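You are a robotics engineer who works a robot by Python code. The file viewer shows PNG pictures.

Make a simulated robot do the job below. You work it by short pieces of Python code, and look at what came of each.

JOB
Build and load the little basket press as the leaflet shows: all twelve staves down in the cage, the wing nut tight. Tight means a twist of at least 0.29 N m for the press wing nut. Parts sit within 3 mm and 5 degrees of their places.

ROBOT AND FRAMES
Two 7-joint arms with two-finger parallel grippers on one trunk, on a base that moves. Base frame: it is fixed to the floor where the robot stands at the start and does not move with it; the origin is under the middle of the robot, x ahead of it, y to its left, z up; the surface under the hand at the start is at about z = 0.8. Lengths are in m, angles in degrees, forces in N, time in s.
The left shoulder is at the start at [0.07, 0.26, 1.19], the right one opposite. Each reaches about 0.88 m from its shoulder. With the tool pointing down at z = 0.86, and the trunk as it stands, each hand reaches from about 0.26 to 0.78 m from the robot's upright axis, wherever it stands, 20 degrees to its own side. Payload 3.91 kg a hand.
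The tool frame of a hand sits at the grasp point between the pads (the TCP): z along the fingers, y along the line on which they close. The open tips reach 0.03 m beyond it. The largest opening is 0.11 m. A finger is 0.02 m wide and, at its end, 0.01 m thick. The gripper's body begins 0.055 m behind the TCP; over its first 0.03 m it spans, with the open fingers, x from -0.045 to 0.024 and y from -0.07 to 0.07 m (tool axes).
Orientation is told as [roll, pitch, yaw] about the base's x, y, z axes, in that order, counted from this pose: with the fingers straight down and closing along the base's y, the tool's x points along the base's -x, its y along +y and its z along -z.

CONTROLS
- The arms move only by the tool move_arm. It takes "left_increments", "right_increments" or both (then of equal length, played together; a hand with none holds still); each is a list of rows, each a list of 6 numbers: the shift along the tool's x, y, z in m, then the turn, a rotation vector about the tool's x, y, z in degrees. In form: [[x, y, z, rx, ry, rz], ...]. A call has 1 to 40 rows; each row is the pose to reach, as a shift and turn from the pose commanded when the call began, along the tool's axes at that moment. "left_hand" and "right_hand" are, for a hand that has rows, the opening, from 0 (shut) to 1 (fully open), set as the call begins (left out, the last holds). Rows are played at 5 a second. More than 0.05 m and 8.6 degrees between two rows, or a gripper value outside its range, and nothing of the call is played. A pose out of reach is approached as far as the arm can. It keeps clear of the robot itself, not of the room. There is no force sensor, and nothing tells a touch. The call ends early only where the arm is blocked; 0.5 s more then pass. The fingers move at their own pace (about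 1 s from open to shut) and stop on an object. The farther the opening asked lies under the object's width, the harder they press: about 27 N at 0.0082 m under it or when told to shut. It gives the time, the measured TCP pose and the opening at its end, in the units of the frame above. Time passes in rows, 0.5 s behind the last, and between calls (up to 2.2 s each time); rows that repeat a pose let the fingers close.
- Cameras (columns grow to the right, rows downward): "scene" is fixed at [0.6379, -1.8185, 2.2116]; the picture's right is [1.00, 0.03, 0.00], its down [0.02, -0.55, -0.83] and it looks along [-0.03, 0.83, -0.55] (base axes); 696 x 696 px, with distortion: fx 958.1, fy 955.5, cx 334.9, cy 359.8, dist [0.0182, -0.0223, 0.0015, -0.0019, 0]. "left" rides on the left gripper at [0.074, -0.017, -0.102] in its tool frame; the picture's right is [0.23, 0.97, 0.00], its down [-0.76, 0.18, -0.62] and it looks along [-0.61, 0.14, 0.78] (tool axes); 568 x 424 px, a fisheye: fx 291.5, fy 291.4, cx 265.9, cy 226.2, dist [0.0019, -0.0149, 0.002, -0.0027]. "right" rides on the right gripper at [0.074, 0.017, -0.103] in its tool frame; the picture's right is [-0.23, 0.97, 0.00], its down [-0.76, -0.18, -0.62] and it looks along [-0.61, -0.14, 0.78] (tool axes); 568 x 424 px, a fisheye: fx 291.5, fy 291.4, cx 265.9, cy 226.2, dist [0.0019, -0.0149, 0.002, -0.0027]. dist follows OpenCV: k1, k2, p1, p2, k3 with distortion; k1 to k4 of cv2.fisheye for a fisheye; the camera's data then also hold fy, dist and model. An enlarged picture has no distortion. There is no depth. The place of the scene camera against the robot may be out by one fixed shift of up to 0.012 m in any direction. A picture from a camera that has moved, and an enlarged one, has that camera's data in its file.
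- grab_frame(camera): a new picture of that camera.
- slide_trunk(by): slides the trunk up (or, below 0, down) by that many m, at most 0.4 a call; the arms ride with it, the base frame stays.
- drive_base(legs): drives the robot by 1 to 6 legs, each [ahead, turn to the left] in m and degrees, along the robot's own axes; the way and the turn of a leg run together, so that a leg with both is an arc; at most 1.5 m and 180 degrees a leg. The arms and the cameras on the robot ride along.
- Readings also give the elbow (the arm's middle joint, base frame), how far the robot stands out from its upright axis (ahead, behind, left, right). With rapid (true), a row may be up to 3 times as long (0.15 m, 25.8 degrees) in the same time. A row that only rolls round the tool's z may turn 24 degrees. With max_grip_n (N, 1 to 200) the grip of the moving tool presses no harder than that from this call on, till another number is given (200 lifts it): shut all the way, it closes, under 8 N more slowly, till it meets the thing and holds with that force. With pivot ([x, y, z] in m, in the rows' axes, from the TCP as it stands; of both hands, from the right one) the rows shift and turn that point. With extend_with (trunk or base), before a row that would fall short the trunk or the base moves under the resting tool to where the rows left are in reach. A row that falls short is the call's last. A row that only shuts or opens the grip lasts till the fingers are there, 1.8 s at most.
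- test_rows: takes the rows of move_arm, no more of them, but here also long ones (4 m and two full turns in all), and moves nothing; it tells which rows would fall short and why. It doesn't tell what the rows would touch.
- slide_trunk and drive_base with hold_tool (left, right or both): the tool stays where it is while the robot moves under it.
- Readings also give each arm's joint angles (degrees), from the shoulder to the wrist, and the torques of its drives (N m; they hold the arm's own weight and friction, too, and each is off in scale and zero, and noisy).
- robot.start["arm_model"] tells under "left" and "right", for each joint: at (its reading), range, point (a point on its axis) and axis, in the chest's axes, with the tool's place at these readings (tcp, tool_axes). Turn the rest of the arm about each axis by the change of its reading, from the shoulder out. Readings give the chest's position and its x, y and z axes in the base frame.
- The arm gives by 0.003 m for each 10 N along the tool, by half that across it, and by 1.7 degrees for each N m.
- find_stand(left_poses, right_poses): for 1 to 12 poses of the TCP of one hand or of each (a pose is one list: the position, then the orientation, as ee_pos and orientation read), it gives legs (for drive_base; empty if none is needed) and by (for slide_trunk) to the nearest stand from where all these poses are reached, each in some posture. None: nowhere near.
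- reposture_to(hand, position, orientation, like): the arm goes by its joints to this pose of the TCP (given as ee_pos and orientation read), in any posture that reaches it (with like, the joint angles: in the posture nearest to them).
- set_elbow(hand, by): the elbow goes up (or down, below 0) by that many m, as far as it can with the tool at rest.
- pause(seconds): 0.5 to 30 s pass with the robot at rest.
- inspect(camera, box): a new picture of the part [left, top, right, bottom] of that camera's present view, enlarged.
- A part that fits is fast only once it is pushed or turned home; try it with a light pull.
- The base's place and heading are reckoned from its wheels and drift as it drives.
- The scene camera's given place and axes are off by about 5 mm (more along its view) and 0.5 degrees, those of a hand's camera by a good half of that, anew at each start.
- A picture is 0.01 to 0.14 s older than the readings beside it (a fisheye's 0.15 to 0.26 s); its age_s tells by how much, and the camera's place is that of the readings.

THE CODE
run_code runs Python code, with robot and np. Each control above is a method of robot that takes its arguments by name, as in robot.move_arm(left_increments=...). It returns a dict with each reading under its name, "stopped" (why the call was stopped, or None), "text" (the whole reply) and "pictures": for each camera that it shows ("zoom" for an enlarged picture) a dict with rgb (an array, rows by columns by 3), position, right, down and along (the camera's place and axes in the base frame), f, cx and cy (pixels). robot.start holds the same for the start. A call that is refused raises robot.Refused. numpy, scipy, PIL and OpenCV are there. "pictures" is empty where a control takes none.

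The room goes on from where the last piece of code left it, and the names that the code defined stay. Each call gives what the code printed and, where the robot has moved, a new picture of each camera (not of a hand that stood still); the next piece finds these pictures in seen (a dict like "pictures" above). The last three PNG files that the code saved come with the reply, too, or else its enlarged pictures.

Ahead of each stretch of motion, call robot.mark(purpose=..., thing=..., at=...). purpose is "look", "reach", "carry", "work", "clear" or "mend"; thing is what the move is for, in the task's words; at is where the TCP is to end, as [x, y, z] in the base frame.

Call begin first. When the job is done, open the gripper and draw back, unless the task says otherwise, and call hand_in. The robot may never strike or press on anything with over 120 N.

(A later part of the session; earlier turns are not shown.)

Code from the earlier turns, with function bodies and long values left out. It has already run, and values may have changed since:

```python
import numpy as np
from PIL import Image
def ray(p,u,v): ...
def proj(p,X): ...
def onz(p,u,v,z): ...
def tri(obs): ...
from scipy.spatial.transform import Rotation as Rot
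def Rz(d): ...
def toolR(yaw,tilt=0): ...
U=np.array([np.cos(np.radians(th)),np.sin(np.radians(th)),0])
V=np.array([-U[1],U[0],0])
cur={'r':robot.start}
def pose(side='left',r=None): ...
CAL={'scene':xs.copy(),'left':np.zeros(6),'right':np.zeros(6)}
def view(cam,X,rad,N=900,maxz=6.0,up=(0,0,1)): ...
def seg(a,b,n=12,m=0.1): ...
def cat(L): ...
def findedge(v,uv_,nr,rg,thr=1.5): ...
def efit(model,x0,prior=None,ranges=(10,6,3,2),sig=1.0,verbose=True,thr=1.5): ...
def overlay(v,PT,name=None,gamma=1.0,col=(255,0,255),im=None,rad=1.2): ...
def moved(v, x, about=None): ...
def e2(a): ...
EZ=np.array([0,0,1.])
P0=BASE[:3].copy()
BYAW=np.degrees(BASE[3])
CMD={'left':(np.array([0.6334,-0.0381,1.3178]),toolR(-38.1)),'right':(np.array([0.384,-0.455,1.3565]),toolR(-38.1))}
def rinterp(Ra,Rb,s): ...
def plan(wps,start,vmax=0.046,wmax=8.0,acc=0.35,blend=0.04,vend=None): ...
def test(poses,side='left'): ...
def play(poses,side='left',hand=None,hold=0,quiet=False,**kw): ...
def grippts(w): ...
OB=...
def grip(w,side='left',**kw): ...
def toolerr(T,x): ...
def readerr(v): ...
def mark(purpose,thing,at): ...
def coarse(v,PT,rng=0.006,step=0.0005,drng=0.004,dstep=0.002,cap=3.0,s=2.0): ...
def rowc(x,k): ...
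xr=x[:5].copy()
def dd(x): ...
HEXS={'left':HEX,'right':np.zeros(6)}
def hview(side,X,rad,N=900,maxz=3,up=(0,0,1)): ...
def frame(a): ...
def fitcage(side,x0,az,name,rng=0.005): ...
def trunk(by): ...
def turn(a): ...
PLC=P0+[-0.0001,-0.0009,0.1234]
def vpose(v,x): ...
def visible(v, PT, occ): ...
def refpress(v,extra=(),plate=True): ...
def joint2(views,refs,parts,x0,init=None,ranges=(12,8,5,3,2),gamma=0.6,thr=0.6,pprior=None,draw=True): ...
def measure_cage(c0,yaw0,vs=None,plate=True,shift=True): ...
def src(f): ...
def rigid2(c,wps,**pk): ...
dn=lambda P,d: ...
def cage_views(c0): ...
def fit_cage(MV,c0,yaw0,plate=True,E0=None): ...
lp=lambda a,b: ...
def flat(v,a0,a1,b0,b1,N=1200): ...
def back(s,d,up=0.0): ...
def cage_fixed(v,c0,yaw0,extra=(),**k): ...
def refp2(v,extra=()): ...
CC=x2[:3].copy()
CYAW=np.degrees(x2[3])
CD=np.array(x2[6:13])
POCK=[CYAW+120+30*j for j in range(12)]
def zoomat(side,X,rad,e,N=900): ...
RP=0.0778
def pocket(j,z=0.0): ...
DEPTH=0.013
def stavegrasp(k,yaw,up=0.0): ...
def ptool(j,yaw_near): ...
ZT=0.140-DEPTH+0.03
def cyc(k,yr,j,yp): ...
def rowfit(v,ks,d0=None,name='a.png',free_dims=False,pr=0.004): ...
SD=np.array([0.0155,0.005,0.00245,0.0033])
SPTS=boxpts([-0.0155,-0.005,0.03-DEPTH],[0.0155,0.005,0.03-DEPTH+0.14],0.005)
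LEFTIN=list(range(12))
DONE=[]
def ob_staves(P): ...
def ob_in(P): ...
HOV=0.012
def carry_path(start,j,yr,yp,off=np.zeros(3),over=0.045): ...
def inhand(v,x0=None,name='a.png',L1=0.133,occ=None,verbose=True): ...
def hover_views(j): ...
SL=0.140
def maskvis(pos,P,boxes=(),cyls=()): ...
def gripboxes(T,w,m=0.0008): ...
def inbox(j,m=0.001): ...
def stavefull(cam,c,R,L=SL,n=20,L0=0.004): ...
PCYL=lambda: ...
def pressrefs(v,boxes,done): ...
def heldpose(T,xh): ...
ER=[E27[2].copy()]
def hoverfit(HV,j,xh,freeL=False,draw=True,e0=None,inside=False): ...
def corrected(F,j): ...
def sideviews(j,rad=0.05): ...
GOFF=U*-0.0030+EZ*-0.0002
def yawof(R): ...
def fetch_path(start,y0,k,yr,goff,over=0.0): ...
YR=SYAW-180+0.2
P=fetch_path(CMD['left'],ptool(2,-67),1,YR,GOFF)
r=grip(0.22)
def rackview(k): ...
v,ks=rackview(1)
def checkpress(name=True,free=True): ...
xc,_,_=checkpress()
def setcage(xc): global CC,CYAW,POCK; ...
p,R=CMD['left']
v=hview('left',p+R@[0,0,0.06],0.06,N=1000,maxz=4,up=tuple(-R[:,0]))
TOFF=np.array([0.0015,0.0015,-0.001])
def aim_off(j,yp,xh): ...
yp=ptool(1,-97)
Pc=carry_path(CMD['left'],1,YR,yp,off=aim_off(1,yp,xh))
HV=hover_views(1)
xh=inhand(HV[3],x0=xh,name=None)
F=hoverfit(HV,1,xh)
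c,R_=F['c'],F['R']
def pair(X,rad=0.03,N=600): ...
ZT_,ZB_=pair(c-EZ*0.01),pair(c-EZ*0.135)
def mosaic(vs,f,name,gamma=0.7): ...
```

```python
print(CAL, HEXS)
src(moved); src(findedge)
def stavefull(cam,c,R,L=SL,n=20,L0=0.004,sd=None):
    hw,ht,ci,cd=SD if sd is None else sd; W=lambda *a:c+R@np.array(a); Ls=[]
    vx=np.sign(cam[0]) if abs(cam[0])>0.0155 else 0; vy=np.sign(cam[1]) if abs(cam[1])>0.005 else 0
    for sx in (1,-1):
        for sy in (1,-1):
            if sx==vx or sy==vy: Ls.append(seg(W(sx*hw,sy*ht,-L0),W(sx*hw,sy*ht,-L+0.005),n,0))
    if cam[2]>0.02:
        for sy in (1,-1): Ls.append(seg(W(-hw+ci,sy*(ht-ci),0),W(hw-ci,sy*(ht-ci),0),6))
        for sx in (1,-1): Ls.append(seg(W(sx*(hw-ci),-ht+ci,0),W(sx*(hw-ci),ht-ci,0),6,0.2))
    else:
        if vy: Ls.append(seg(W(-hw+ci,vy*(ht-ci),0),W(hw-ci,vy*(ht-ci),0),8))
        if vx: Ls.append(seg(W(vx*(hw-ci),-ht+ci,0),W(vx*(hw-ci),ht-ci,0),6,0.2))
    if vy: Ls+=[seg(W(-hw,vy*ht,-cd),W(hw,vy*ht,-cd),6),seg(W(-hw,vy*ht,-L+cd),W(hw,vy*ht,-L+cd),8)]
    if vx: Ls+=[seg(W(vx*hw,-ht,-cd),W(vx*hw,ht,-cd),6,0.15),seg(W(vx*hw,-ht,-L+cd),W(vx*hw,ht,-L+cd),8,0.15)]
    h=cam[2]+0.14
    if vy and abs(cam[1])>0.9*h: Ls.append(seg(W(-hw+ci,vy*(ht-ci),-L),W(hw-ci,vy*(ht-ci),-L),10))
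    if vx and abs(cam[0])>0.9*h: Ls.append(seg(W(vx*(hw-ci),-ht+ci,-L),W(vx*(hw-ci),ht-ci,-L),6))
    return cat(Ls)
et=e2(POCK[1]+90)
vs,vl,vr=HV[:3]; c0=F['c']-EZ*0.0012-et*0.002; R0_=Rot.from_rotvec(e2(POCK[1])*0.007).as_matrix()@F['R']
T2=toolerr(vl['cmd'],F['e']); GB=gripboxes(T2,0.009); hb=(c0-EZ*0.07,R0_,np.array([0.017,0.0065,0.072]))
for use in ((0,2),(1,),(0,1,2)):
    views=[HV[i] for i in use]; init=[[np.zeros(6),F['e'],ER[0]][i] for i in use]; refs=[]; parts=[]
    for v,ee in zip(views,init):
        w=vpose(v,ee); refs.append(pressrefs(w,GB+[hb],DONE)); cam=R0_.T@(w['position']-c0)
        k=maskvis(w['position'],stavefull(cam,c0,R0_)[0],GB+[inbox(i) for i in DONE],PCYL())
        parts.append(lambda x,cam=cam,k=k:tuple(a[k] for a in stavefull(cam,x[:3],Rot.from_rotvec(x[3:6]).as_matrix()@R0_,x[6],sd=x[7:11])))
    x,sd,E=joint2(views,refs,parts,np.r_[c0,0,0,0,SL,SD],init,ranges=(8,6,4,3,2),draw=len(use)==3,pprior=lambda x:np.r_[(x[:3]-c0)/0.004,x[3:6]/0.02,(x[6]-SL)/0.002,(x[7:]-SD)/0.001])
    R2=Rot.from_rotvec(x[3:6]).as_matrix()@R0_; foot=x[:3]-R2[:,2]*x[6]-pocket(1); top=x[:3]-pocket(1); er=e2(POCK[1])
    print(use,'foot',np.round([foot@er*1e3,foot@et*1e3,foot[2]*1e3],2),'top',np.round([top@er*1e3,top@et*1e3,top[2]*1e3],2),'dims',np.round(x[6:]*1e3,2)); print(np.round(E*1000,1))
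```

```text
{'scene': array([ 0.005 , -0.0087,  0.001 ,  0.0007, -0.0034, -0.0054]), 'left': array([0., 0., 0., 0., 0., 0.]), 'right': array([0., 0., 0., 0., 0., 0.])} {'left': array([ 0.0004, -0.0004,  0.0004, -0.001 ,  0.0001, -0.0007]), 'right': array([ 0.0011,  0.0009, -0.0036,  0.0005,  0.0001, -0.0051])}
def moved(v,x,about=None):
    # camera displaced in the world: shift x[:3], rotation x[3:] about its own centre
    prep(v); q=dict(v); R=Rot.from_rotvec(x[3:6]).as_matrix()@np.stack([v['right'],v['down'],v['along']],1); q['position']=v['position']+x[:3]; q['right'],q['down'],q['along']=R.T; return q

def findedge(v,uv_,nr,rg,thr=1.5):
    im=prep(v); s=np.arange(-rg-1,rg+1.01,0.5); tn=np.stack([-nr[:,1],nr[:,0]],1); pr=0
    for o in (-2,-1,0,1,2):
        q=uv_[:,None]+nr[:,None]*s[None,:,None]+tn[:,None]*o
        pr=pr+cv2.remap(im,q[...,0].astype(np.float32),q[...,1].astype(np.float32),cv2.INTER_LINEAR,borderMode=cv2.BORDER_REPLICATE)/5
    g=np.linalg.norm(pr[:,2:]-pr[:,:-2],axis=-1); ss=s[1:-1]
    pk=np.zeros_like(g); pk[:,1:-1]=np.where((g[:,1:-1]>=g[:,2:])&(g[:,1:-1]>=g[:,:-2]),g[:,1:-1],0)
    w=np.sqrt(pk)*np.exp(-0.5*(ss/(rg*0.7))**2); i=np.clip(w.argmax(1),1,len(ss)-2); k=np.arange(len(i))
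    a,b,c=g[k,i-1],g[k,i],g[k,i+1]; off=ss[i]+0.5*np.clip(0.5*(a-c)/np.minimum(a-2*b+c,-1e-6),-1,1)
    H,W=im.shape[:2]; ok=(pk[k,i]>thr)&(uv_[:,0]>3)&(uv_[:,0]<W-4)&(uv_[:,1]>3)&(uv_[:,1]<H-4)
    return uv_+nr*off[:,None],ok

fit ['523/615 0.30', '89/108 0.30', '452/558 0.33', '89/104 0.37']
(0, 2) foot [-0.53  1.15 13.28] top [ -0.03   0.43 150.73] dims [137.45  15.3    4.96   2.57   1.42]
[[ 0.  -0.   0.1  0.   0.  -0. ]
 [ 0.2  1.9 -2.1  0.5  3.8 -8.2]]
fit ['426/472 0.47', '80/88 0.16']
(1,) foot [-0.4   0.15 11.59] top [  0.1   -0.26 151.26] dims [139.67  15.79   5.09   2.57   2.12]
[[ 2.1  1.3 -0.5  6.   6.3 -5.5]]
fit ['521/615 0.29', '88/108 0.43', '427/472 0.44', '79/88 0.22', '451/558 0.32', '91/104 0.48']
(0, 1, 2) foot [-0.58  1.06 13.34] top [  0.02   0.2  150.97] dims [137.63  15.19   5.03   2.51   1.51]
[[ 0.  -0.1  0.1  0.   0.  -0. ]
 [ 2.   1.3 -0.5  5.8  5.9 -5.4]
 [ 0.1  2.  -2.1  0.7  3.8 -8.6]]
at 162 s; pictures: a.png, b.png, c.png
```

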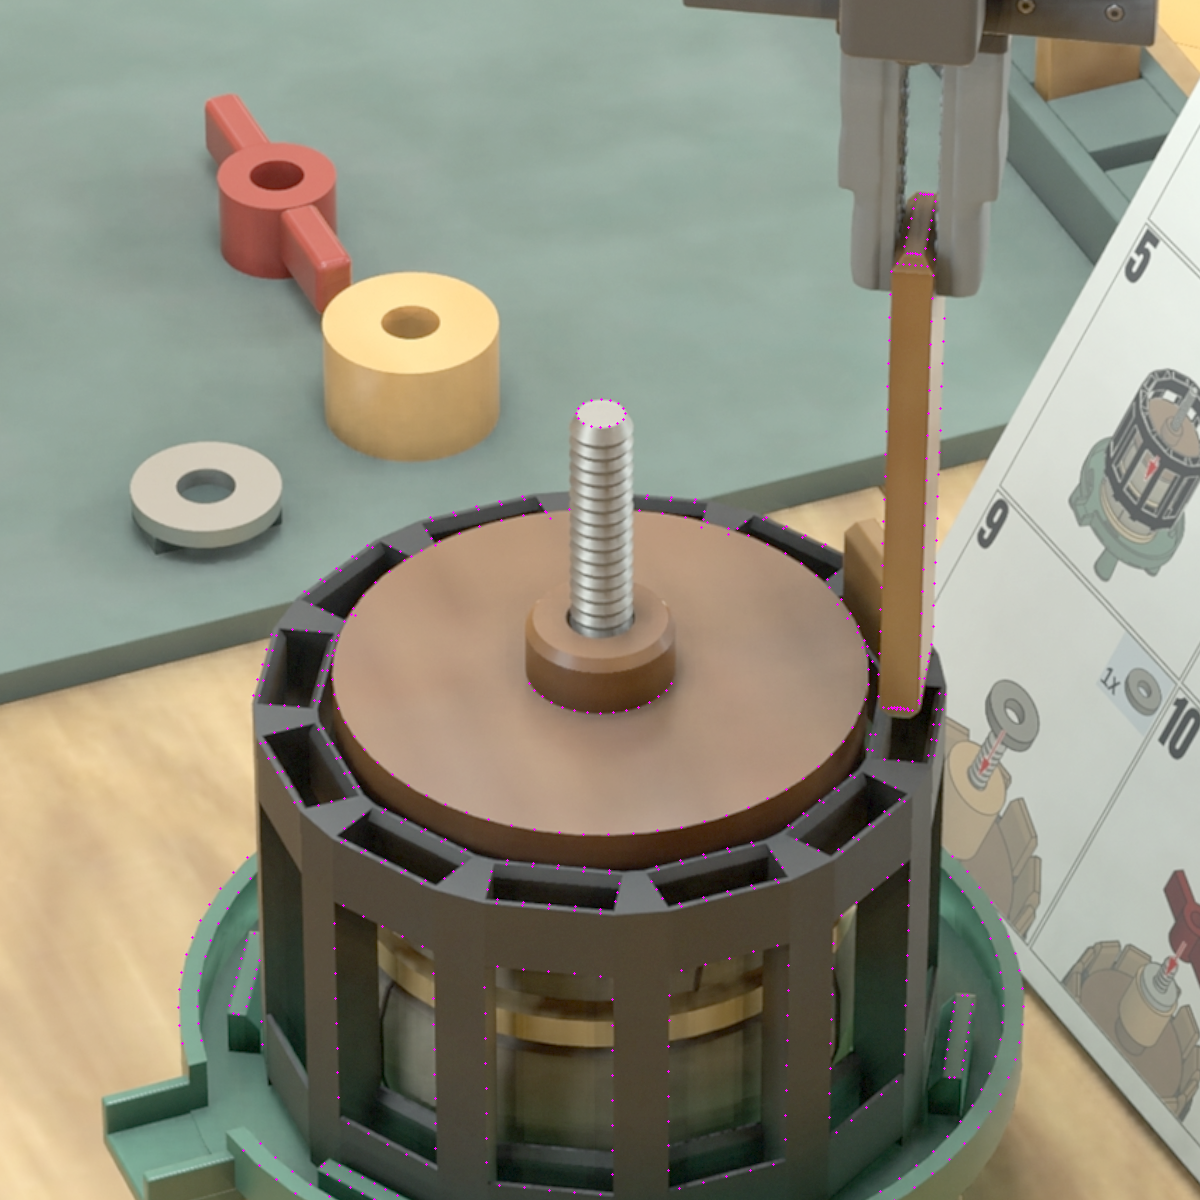

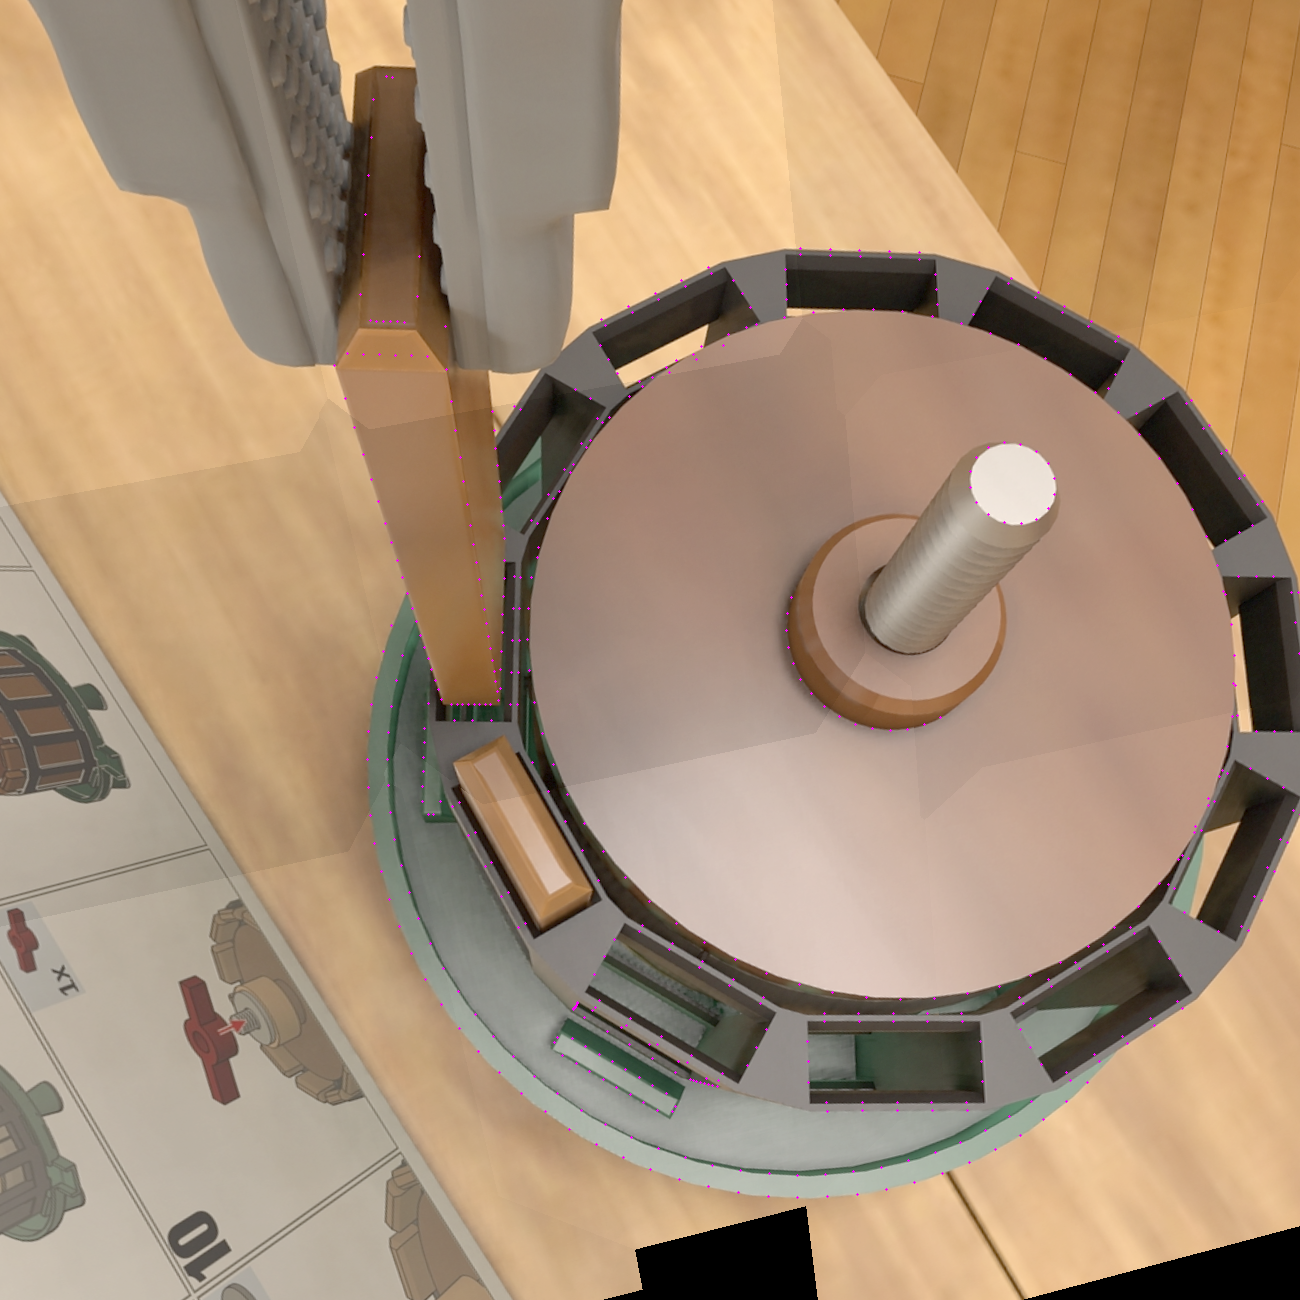

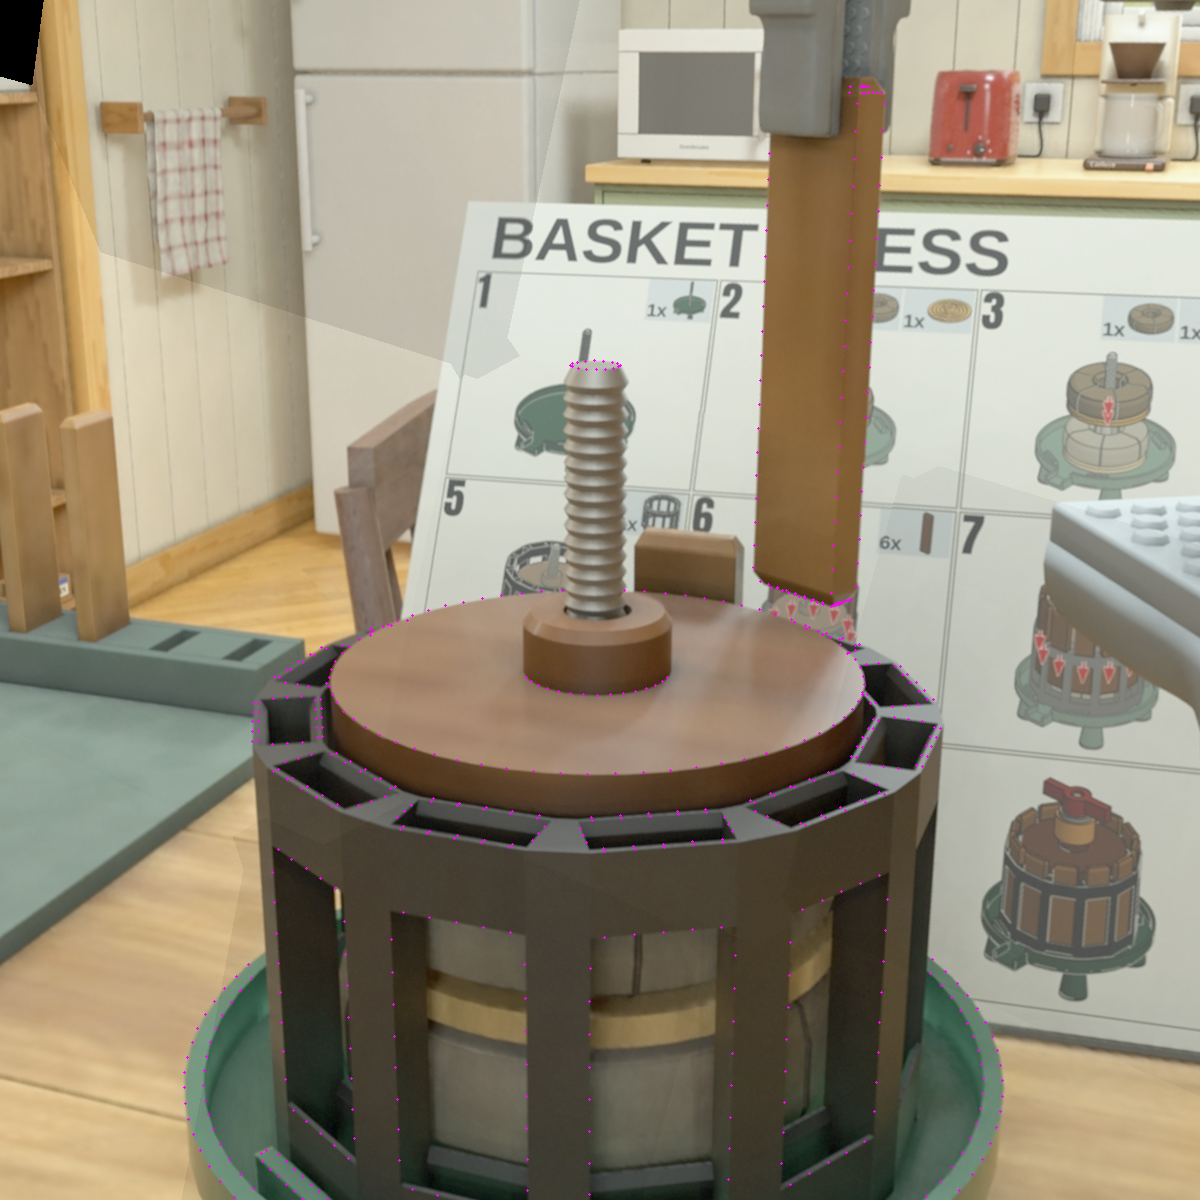

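```python
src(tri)
er=e2(POCK[1]); loc=lambda X:np.round([(X-pocket(1))@er*1e3,(X-pocket(1))@et*1e3,(X-pocket(1))[2]*1e3],2)
def tri2(a,pa,b,pb):
    da=np.ravel(ray(a,*pa)); db=np.ravel(ray(b,*pb)); A=np.stack([da,-db],1); s=np.linalg.lstsq(A,b['position']-a['position'],rcond=None)[0]; X1,X2=a['position']+s[0]*da,b['position']+s[1]*db; return (X1+X2)/2,np.linalg.norm(X1-X2),X1,X2
for nm,Z,pa,pb in (('top face near',ZT_,(288,323),(396.5,192.5)),('top chamfer near',ZT_,(284,366),(412,230)),('foot face near',ZB_,(279,444),(391,351)),('foot chamfer near',ZB_,(280,428),(405,321))):
    X,g,X1,X2=tri2(Z[0],pa,Z[1],pb); print(nm,loc(X),round(g*1e3,2),loc(X1),loc(X2))
wl=vpose(HV[1],F['e'])
for nm,Z,pb,pl in (('top face far/left-cam side',None,None,None),): pass
# left camera: rays of the top face's two short edges and of the foot edge, cut at given heights
for nm,px,zs in (('top face, camera side',(388,328),(151,152.5,154)),('top face, far side',(394,68),(151,152.5,154)),('top chamfer',(392,371),(147,148.5,150)),('foot chamfer',(471,704),(15,16.5,18)),('pocket edge',(473,721),(0,))):
    print(nm,[loc(np.ravel(onz(wl,*px,CC[2]+z/1e3))) for z in zs])
```

```text
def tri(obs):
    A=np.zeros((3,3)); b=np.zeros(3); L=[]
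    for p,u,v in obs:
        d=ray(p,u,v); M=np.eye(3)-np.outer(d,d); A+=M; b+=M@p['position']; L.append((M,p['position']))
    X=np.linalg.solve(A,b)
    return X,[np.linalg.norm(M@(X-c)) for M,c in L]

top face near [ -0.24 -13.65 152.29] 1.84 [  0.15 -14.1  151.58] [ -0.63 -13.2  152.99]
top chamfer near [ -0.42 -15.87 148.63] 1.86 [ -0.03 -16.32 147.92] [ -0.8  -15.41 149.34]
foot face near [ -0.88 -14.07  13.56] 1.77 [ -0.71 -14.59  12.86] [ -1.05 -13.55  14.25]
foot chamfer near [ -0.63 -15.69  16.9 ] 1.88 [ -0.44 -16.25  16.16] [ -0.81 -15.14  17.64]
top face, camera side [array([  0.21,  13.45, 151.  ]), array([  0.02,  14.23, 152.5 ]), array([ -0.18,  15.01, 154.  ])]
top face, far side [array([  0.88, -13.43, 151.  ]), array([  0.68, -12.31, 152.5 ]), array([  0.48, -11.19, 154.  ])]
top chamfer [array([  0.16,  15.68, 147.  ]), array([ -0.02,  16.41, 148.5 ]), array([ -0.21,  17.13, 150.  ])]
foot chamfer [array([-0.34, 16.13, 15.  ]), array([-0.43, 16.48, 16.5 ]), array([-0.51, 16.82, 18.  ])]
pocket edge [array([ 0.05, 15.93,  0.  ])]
at 162 s; pictures: none, as the robot has not moved
```

```python
SD=np.array([0.0154,0.005,0.0024,0.0036])
HV2=hover_views(1); print(readerr(HV2[1])*1000, HV2[1]['raw'].get('age_s'), HV2[1]['raw']['position']-HV[1]['raw']['position'],HV2[2]['raw']['position']-HV[2]['raw']['position'])
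print(ER[0]*1000)
F=hoverfit(HV2,1,np.array([0.0003,-0.0004,-0.002,-0.007,-0.009,0]))
print(ER[0]*1000)
```

```text
[ 1.5533  0.0704 -1.0257  7.3768  2.5506 -3.7777] 0.185 [0. 0. 0.] [0. 0. 0.]
[ 0.3134  1.9512 -2.0746  0.3729  3.8138 -7.9507]
fit ['422/470 0.46']
fit ['521/615 0.29', '85/108 0.39', '429/472 0.46', '80/90 0.24', '453/558 0.36', '72/104 0.67']
foot rad -0.54 tan 1.15 up 13.26 | top rad -0.19 tan 1.42 | yaw -0.30 | L 140.0
tool err [ 2.2  1.2 -0.5  6.2  6.7 -5.8] read [ 1.6  0.1 -1.   7.4  2.6 -3.8]
[ 0.4368  1.9948 -1.9715  0.0813  4.2526 -7.7902]
at 162 s; pictures: a.png, b.png, c.png
```

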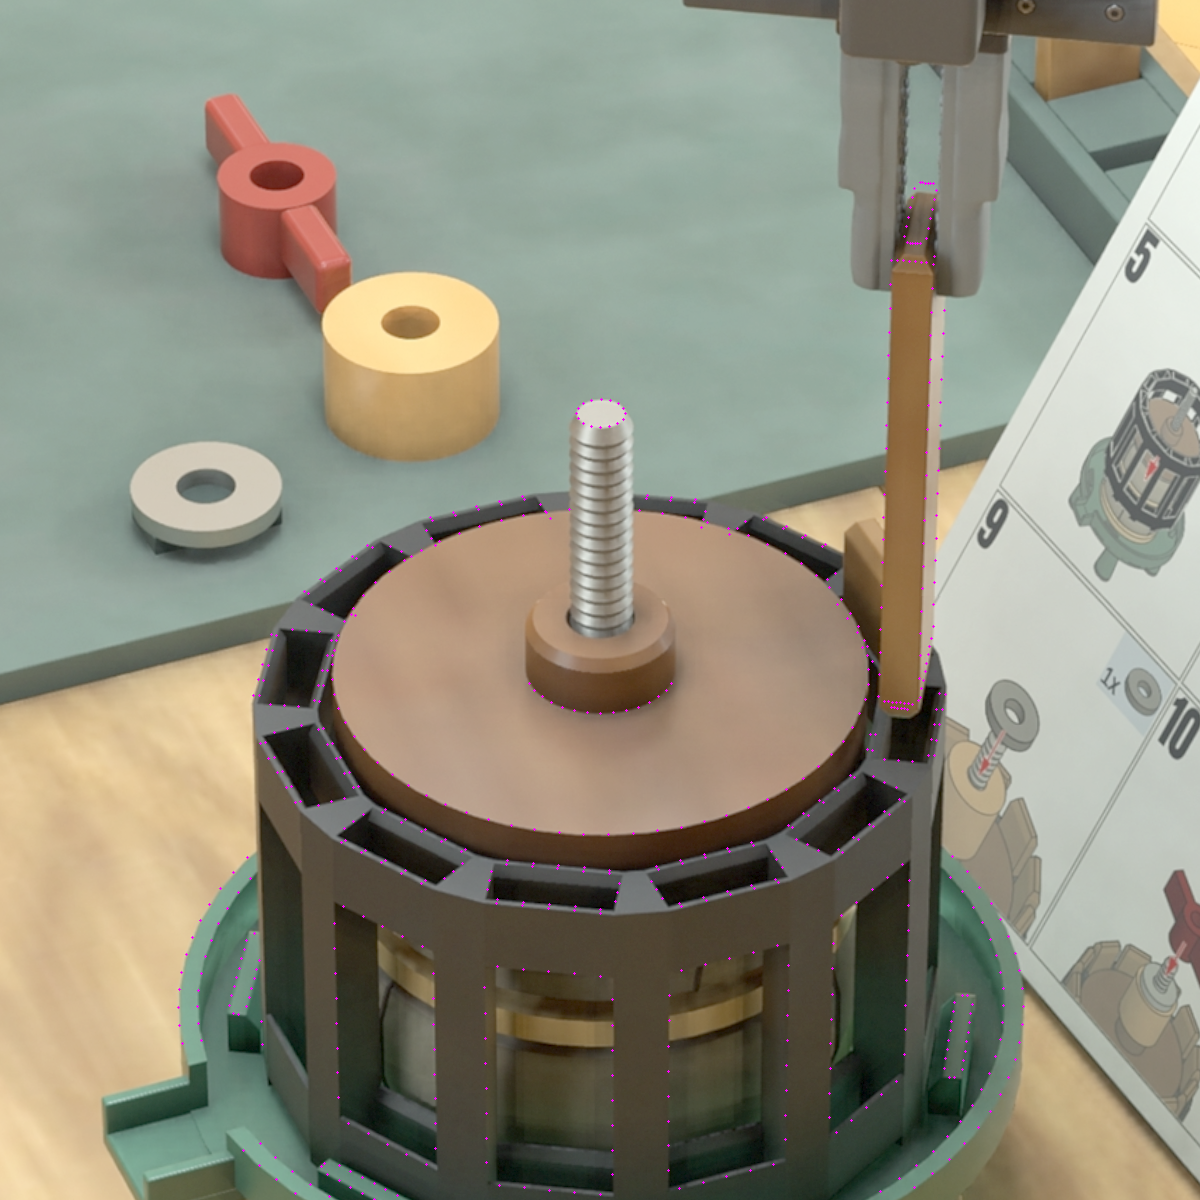

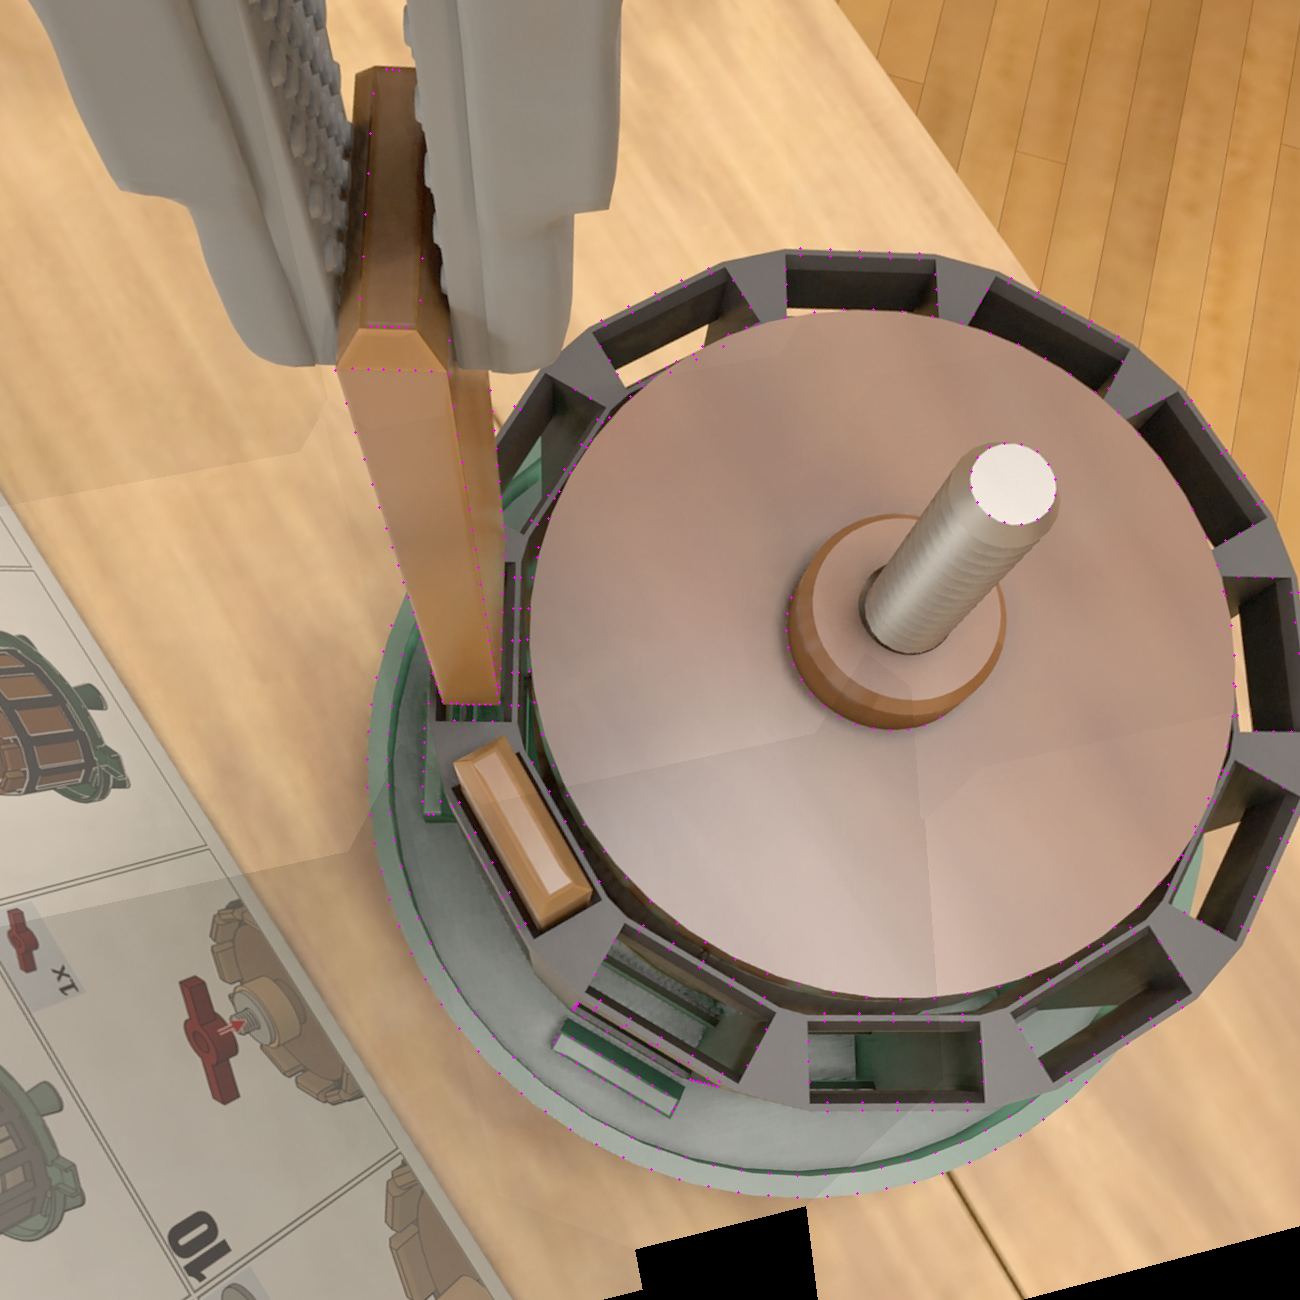

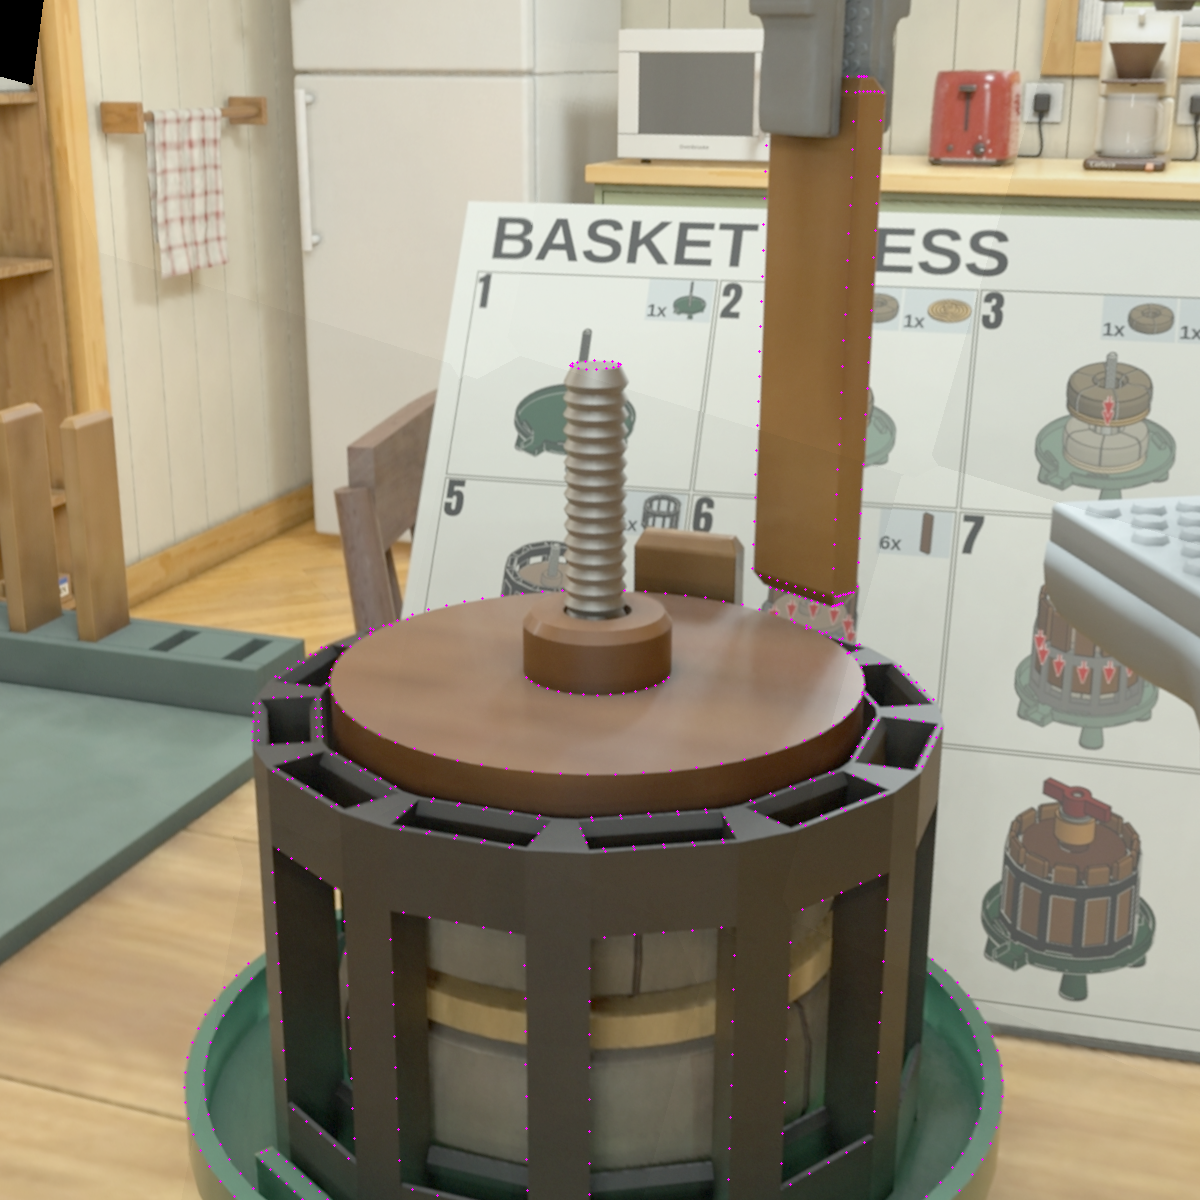

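```python
def inhand2(v,x0,L=None,sd=None,Lvis=0.2,name=None,free=False,dzp=None,ranges=(14,10,6,4,3,2)):
    T=v['cmd']; c,R=heldpose(T,x0); cam=R.T@(v['position']-c); Pp=stavefull(cam,c,R,n=24)[0]
    k=maskvis(v['position'],Pp,gripboxes(T,0.009,0.0004))&((c-Pp)@R[:,2]<Lvis)
    def mdl(x):
        c,R=heldpose(T,x[:6]); return tuple(a[k] for a in stavefull(cam,c,R,SL,n=24,sd=x[6:10] if free else SD))
    dz,sz=dzp if dzp else (0,0.003)
    pr=lambda x:np.r_[x[0]/0.003,x[1]/0.001,(x[2]-dz)/sz,x[3:6]/[0.01,0.02,0.006],(x[6:]-SD)/0.001 if free else []]
    x,s=efit(lambda x:[(v,mdl(x))],np.r_[x0,SD] if free else x0,prior=pr,ranges=ranges,thr=0.6)
    if name: overlay(v,mdl(x),name,0.7)
    print('in hand',np.round(x[:3]*1000,2),np.round(np.degrees(x[3:6]),2),np.round(x[6:]*1000,2),'sd',np.round(s[:3]*1000,2)); return x
SL=0.1396; SD=np.array([0.0157,0.00505,0.0023,0.0037])
x0=np.array([-0.0005,-0.0004,-0.0013,-0.007,-0.005,0])
y=inhand2(HV2[3],x0,free=True,dzp=(-0.0013,0.00005),name='a.png')
y1=inhand2(HV2[3],y[:6]); y2=inhand2(HV2[1],y[:6])
```

```text
fit ['99/101 0.30']
in hand [-0.59  0.03 -1.3 ] [-0.19 -0.31 -0.22] [15.91  4.99  2.44  3.24] sd [0.05 0.04 0.05]
fit ['94/102 0.31']
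in hand [-0.4  -0.04 -1.63] [-0.22 -0.22 -0.28] [] sd [0.13 0.05 0.23]
fit ['97/102 0.30']
in hand [-0.4  -0.06 -1.66] [-0.22 -0.24 -0.31] [] sd [0.12 0.04 0.21]
at 162 s; pictures: a.png
```

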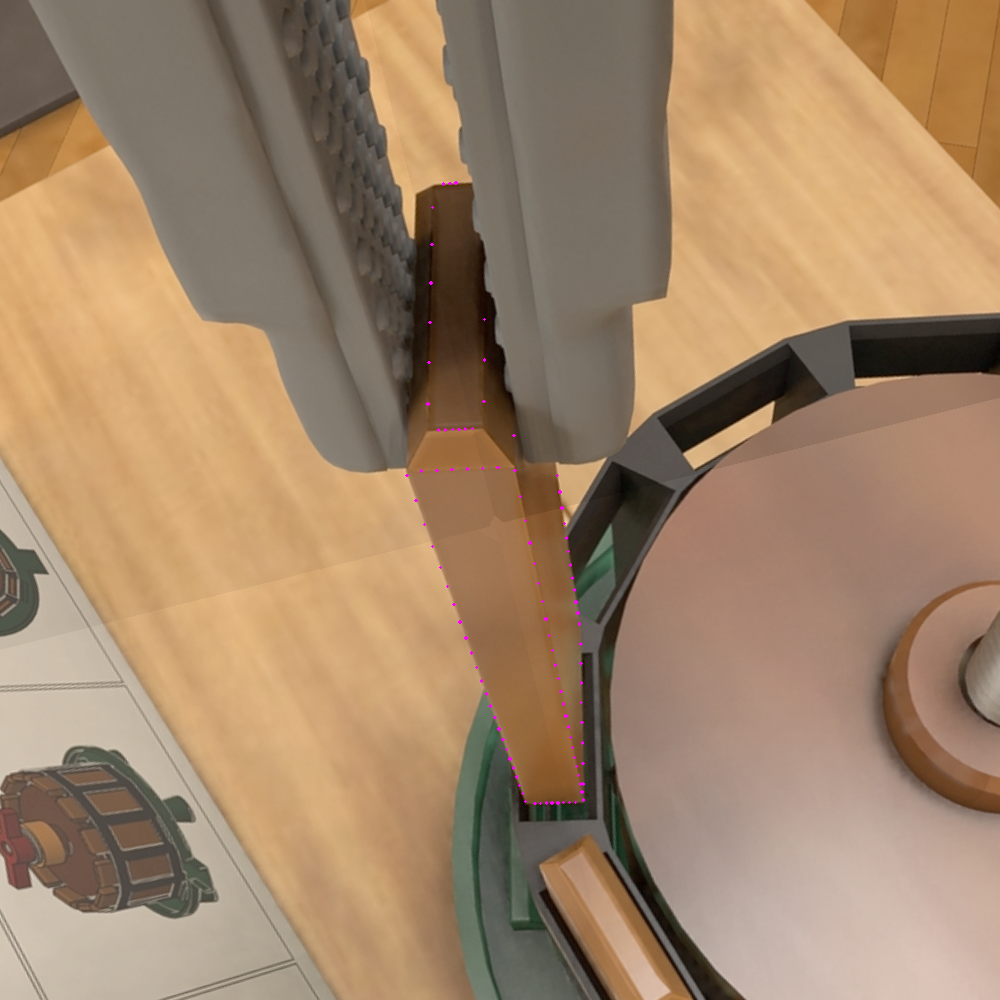

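```python
def hoverfit2(j,xh,name='a.png',side=True):
    p,R=CMD['left']; X=pocket(j)
    vl=hview('left',CC*0.45+X*0.55,0.125,N=1300,maxz=5,up=tuple(-R[:,0])); T=vl['cmd']
    xh=inhand2(vl,xh,dzp=(xh[2],0.001))
    hb=lambda T:(lambda c,R:(c-R[:,2]*0.07,R,np.array([0.0172,0.0065,0.0715])))(*heldpose(T,xh))
    e=readerr(vl)+[0.0007,0.001,0.0005,0,0,0]; rf=pressrefs(vpose(vl,e),gripboxes(toolerr(T,e),0.009)+[hb(toolerr(T,e))],DONE)
    e[:3]-=coarse(vpose(vl,e),rf,rng=0.003,drng=0.0); r0=readerr(vl)+[0.0007,0.001,0.0005,0,0,0]
    rf=pressrefs(vpose(vl,e),gripboxes(toolerr(T,e),0.009)+[hb(toolerr(T,e))],DONE)
    e,sd=efit(lambda x:[(vpose(vl,x),rf)],e,prior=lambda x:(x-r0)/[0.001,0.001,0.0004,0.002,0.002,0.003],ranges=(8,5,3,2),thr=0.6)
    c,Rs=heldpose(toolerr(T,e),xh); foot=c-Rs[:,2]*SL; er,et=e2(POCK[j]),e2(POCK[j]+90); d=foot-X; dt=c-X
    yaw=(np.degrees(np.arctan2(Rs[1,1],Rs[0,1]))-POCK[j]+90)%180-90
    print('foot rad %.2f tan %.2f up %.2f | top rad %.2f tan %.2f | yaw %.2f'%(d@er*1e3,d@et*1e3,d[2]*1e3,dt@er*1e3,dt@et*1e3,yaw)); print('tool err',np.round(e*1000,1),'read',np.round(readerr(vl)*1000,1))
    if name:
        w=vpose(vl,e); im=overlay(w,cat([rf,stavefull(Rs.T@(w['position']-c),c,Rs,n=40)]),None,0.6,rad=1.0); u0=np.ravel(proj(w,foot)); 
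        a=np.array(im.crop((int(u0[0])-250,int(u0[1])-290,int(u0[0])+250,int(u0[1])+210))); ims=[a]
        if side:
            for v in (view('scene',foot,0.035,N=500),vpose(hview('right',foot,0.035,N=500,maxz=6),ER[0])):
                P,Tt=cage_fixed(v,CC,CYAW)(CC,Rz(CYAW),CD); k=maskvis(v['position'],P,[inbox(i) for i in DONE],PCYL())
                ims.append(np.array(overlay(v,cat([(P[k],Tt[k]),stavefull(Rs.T@(v['position']-c),c,Rs,n=50)]),None,0.7,rad=1.0)))
        Image.fromarray(np.hstack(ims)).save(name)
    return dict(c=c,R=Rs,foot=foot,yaw=yaw,e=e,T=T,xh=xh,rad=d@er,tan=d@et)
def insert(F,j):
    Tc=corrected(F,j); up=F['foot'][2]-CC[2]; zend=P0[2]+SL-(DEPTH-F['xh'][2])+0.03-0.0002
    zend=max(zend,PLC[2]+0.03+0.0015)
    pe=np.array([Tc[0][0],Tc[0][1],zend]); big=np.hypot(F['rad'],F['tan'])>0.0015
    P=plan([(Tc[0]-EZ*min(0.006,up-0.004),Tc[1],0.004 if big else 0.008),(Tc[0]-EZ*(up+0.008),Tc[1],0.007),(pe+EZ*0.03,Tc[1],0.02),(pe+EZ*0.006,Tc[1],0.012),(pe,Tc[1],0.006)],CMD['left'],blend=0.002)
    r=play(P,'left'); p,R=pose('left'); print('rows',len(P),'z err mm',round((p[2]-zend)*1000,1)); return p[2]-zend
F=hoverfit2(1,y1[:6])
assert abs(F['rad'])<0.003 and abs(F['tan'])<0.003
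insert(F,1)
def seated(j,name='b.png'):
    ims=[]; c=pocket(j,SL-(CC[2]-P0[2])); R_=Rz(POCK[j]+90)
    for v in (view('scene',c-EZ*0.005,0.04,N=500),vpose(hview('right',c-EZ*0.005,0.04,N=500,maxz=6),ER[0])):
        P,T=stavefull(R_.T@(v['position']-c),c,R_,n=60); k=P[:,2]>CC[2]; ims.append(np.array(overlay(v,(P[k],T[k]),None,0.7,rad=1.0)))
    Image.fromarray(np.hstack(ims)).save(name)
seated(1)
```

```text
fit ['97/102 0.32']
in hand [-0.41 -0.05 -1.64] [-0.22 -0.24 -0.31] [] sd [0.12 0.04 0.21]
fit ['425/472 0.46']
foot rad -0.56 tan 0.82 up 12.64 | top rad -0.12 tan 0.69 | yaw -0.01
tool err [ 2.   1.3 -0.5  6.   6.2 -5.5] read [ 1.6  0.1 -1.   7.4  2.6 -3.8]
t 164.0 stopped None pos [ 0.693  -0.2144  1.0053] err mm [0.4 0.3 0.2] rot [ 0.03 -0.23 -0.32] w 0.0089
   q [86.0, 7.1, -128.5, 35.9, -61.2, 27.5, 67.5] tau [24.09, 0.64, 3.38, -2.71, 0.11, 0.56, -0.04] chest [-0.0001, -0.0004, 1.3932]
rows 11 z err mm 0.2
at 164 s; pictures: scene, left, a.png, b.png
```

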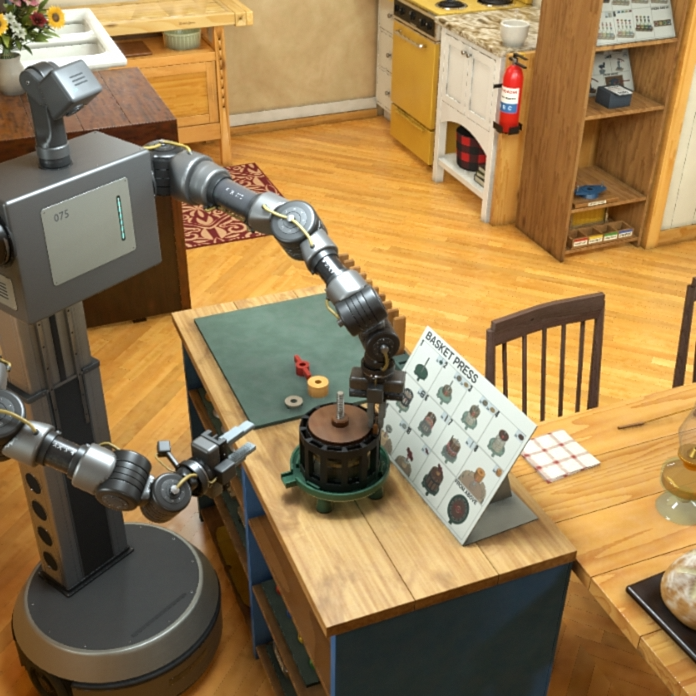

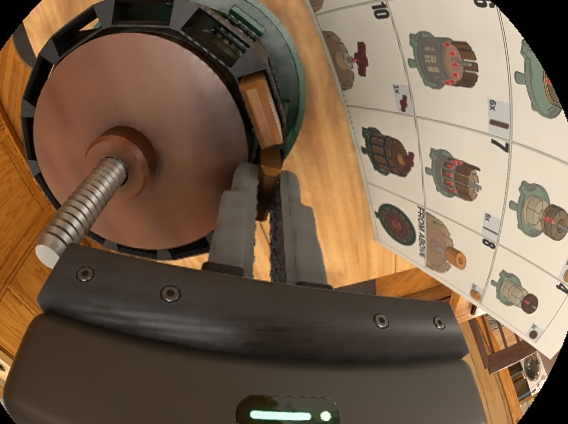

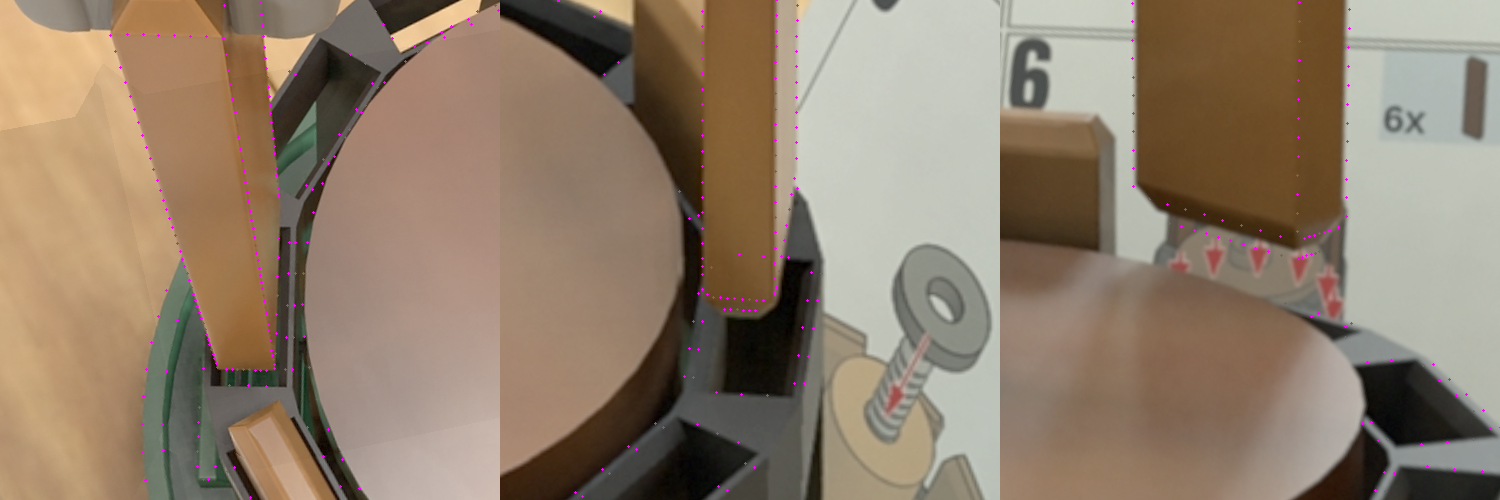

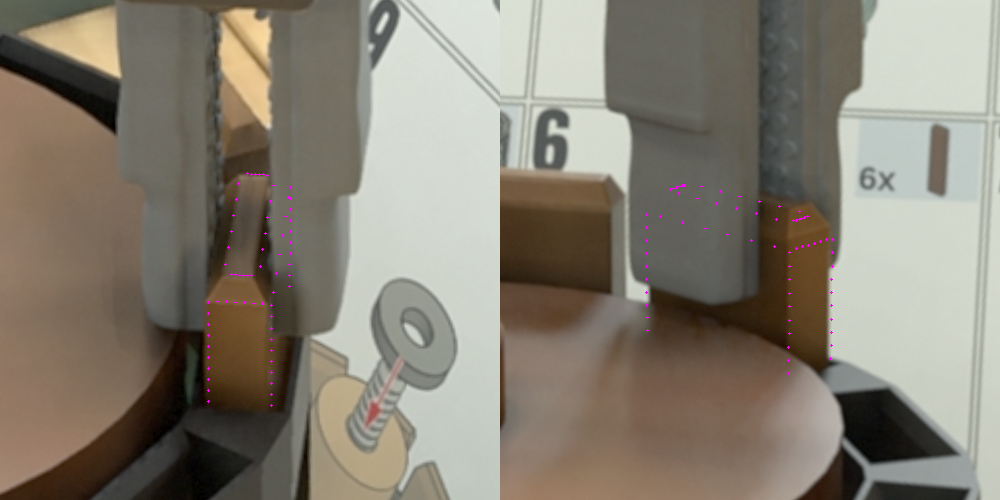

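```python
DONE.append(1)
GOFF=U*-0.0028+V*0.0004+EZ*-0.0022
TOFF=np.array([0.0012,0.0018,-0.0005])
def minclear(poses,w,held=None,skip=()):
    G=grippts(w); 
    if held is not None: G['held']=held
    res={}
    D=[]
    for a,b in zip(poses[:-1],poses[1:]): D+=[a,((a[0]+b[0])/2,rinterp(a[1],b[1],0.5))]
    for i,(p,R) in enumerate(D+[poses[-1]]):
        for gn,Pt in G.items():
            Pw=p+Pt@R.T
            for on,f in OB.items():
                if on in skip: continue
                d=f(Pw).min()
                if d<0.03 and d<res.get(gn+'-'+on,(9,))[0]: res[gn+'-'+on]=(round(float(d),4),i/2)
    return res
def paths(k,j,yp,show=True,fk={},ck={}):
    y0=yawof(CMD['left'][1]); y0+=360*np.round((-160-y0)/360)
    P=fetch_path(CMD['left'],y0,k,YR,GOFF,**fk); Pc=carry_path(P[-1],j,YR,yp,**ck); Pi=[(Pc[-1][0]-EZ*d,Pc[-1][1]) for d in (0.04,0.08,0.127)]
    seq=P+Pc
    if len(seq)>37: seq=P[::2]+[P[-1]]+Pc[::2]+[Pc[-1]]
    t=test(seq+Pi); c1=minclear(P,0.024); LEFTIN.remove(k); c2=minclear(Pc[2:],0.01,held=SPTS); LEFTIN.append(k); c3=minclear(Pi,0.024)
    if show: print(len(P),len(Pc),t); print('fetch',c1); print('carry',c2); print('down',c3)
    return P,t
yp=ptool(0,-127); P,t=paths(2,0,yp)
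```

```text
17 19 every row is in reach
fetch {'finger-stack': (0.0133, 0.0), 'finger-cage': (0.0223, 0.0), 'finger-in': (0.0053, 0.0), 'body-rod': (0.0235, 0.0), 'finger-staves': (0.0065, 14.5)}
carry {'held-rack': (0.0198, 0.0), 'held-in': (0.0077, 15.0), 'held-stack': (0.0062, 16.0), 'held-cage': (0.012, 16.0)}
down {'finger-stack': (0.003, 2.0), 'finger-in': (0.0139, 2.0), 'finger-cage': (0.012, 2.0), 'body-rod': (0.0172, 2.0)}
at 164 s; pictures: scene
```

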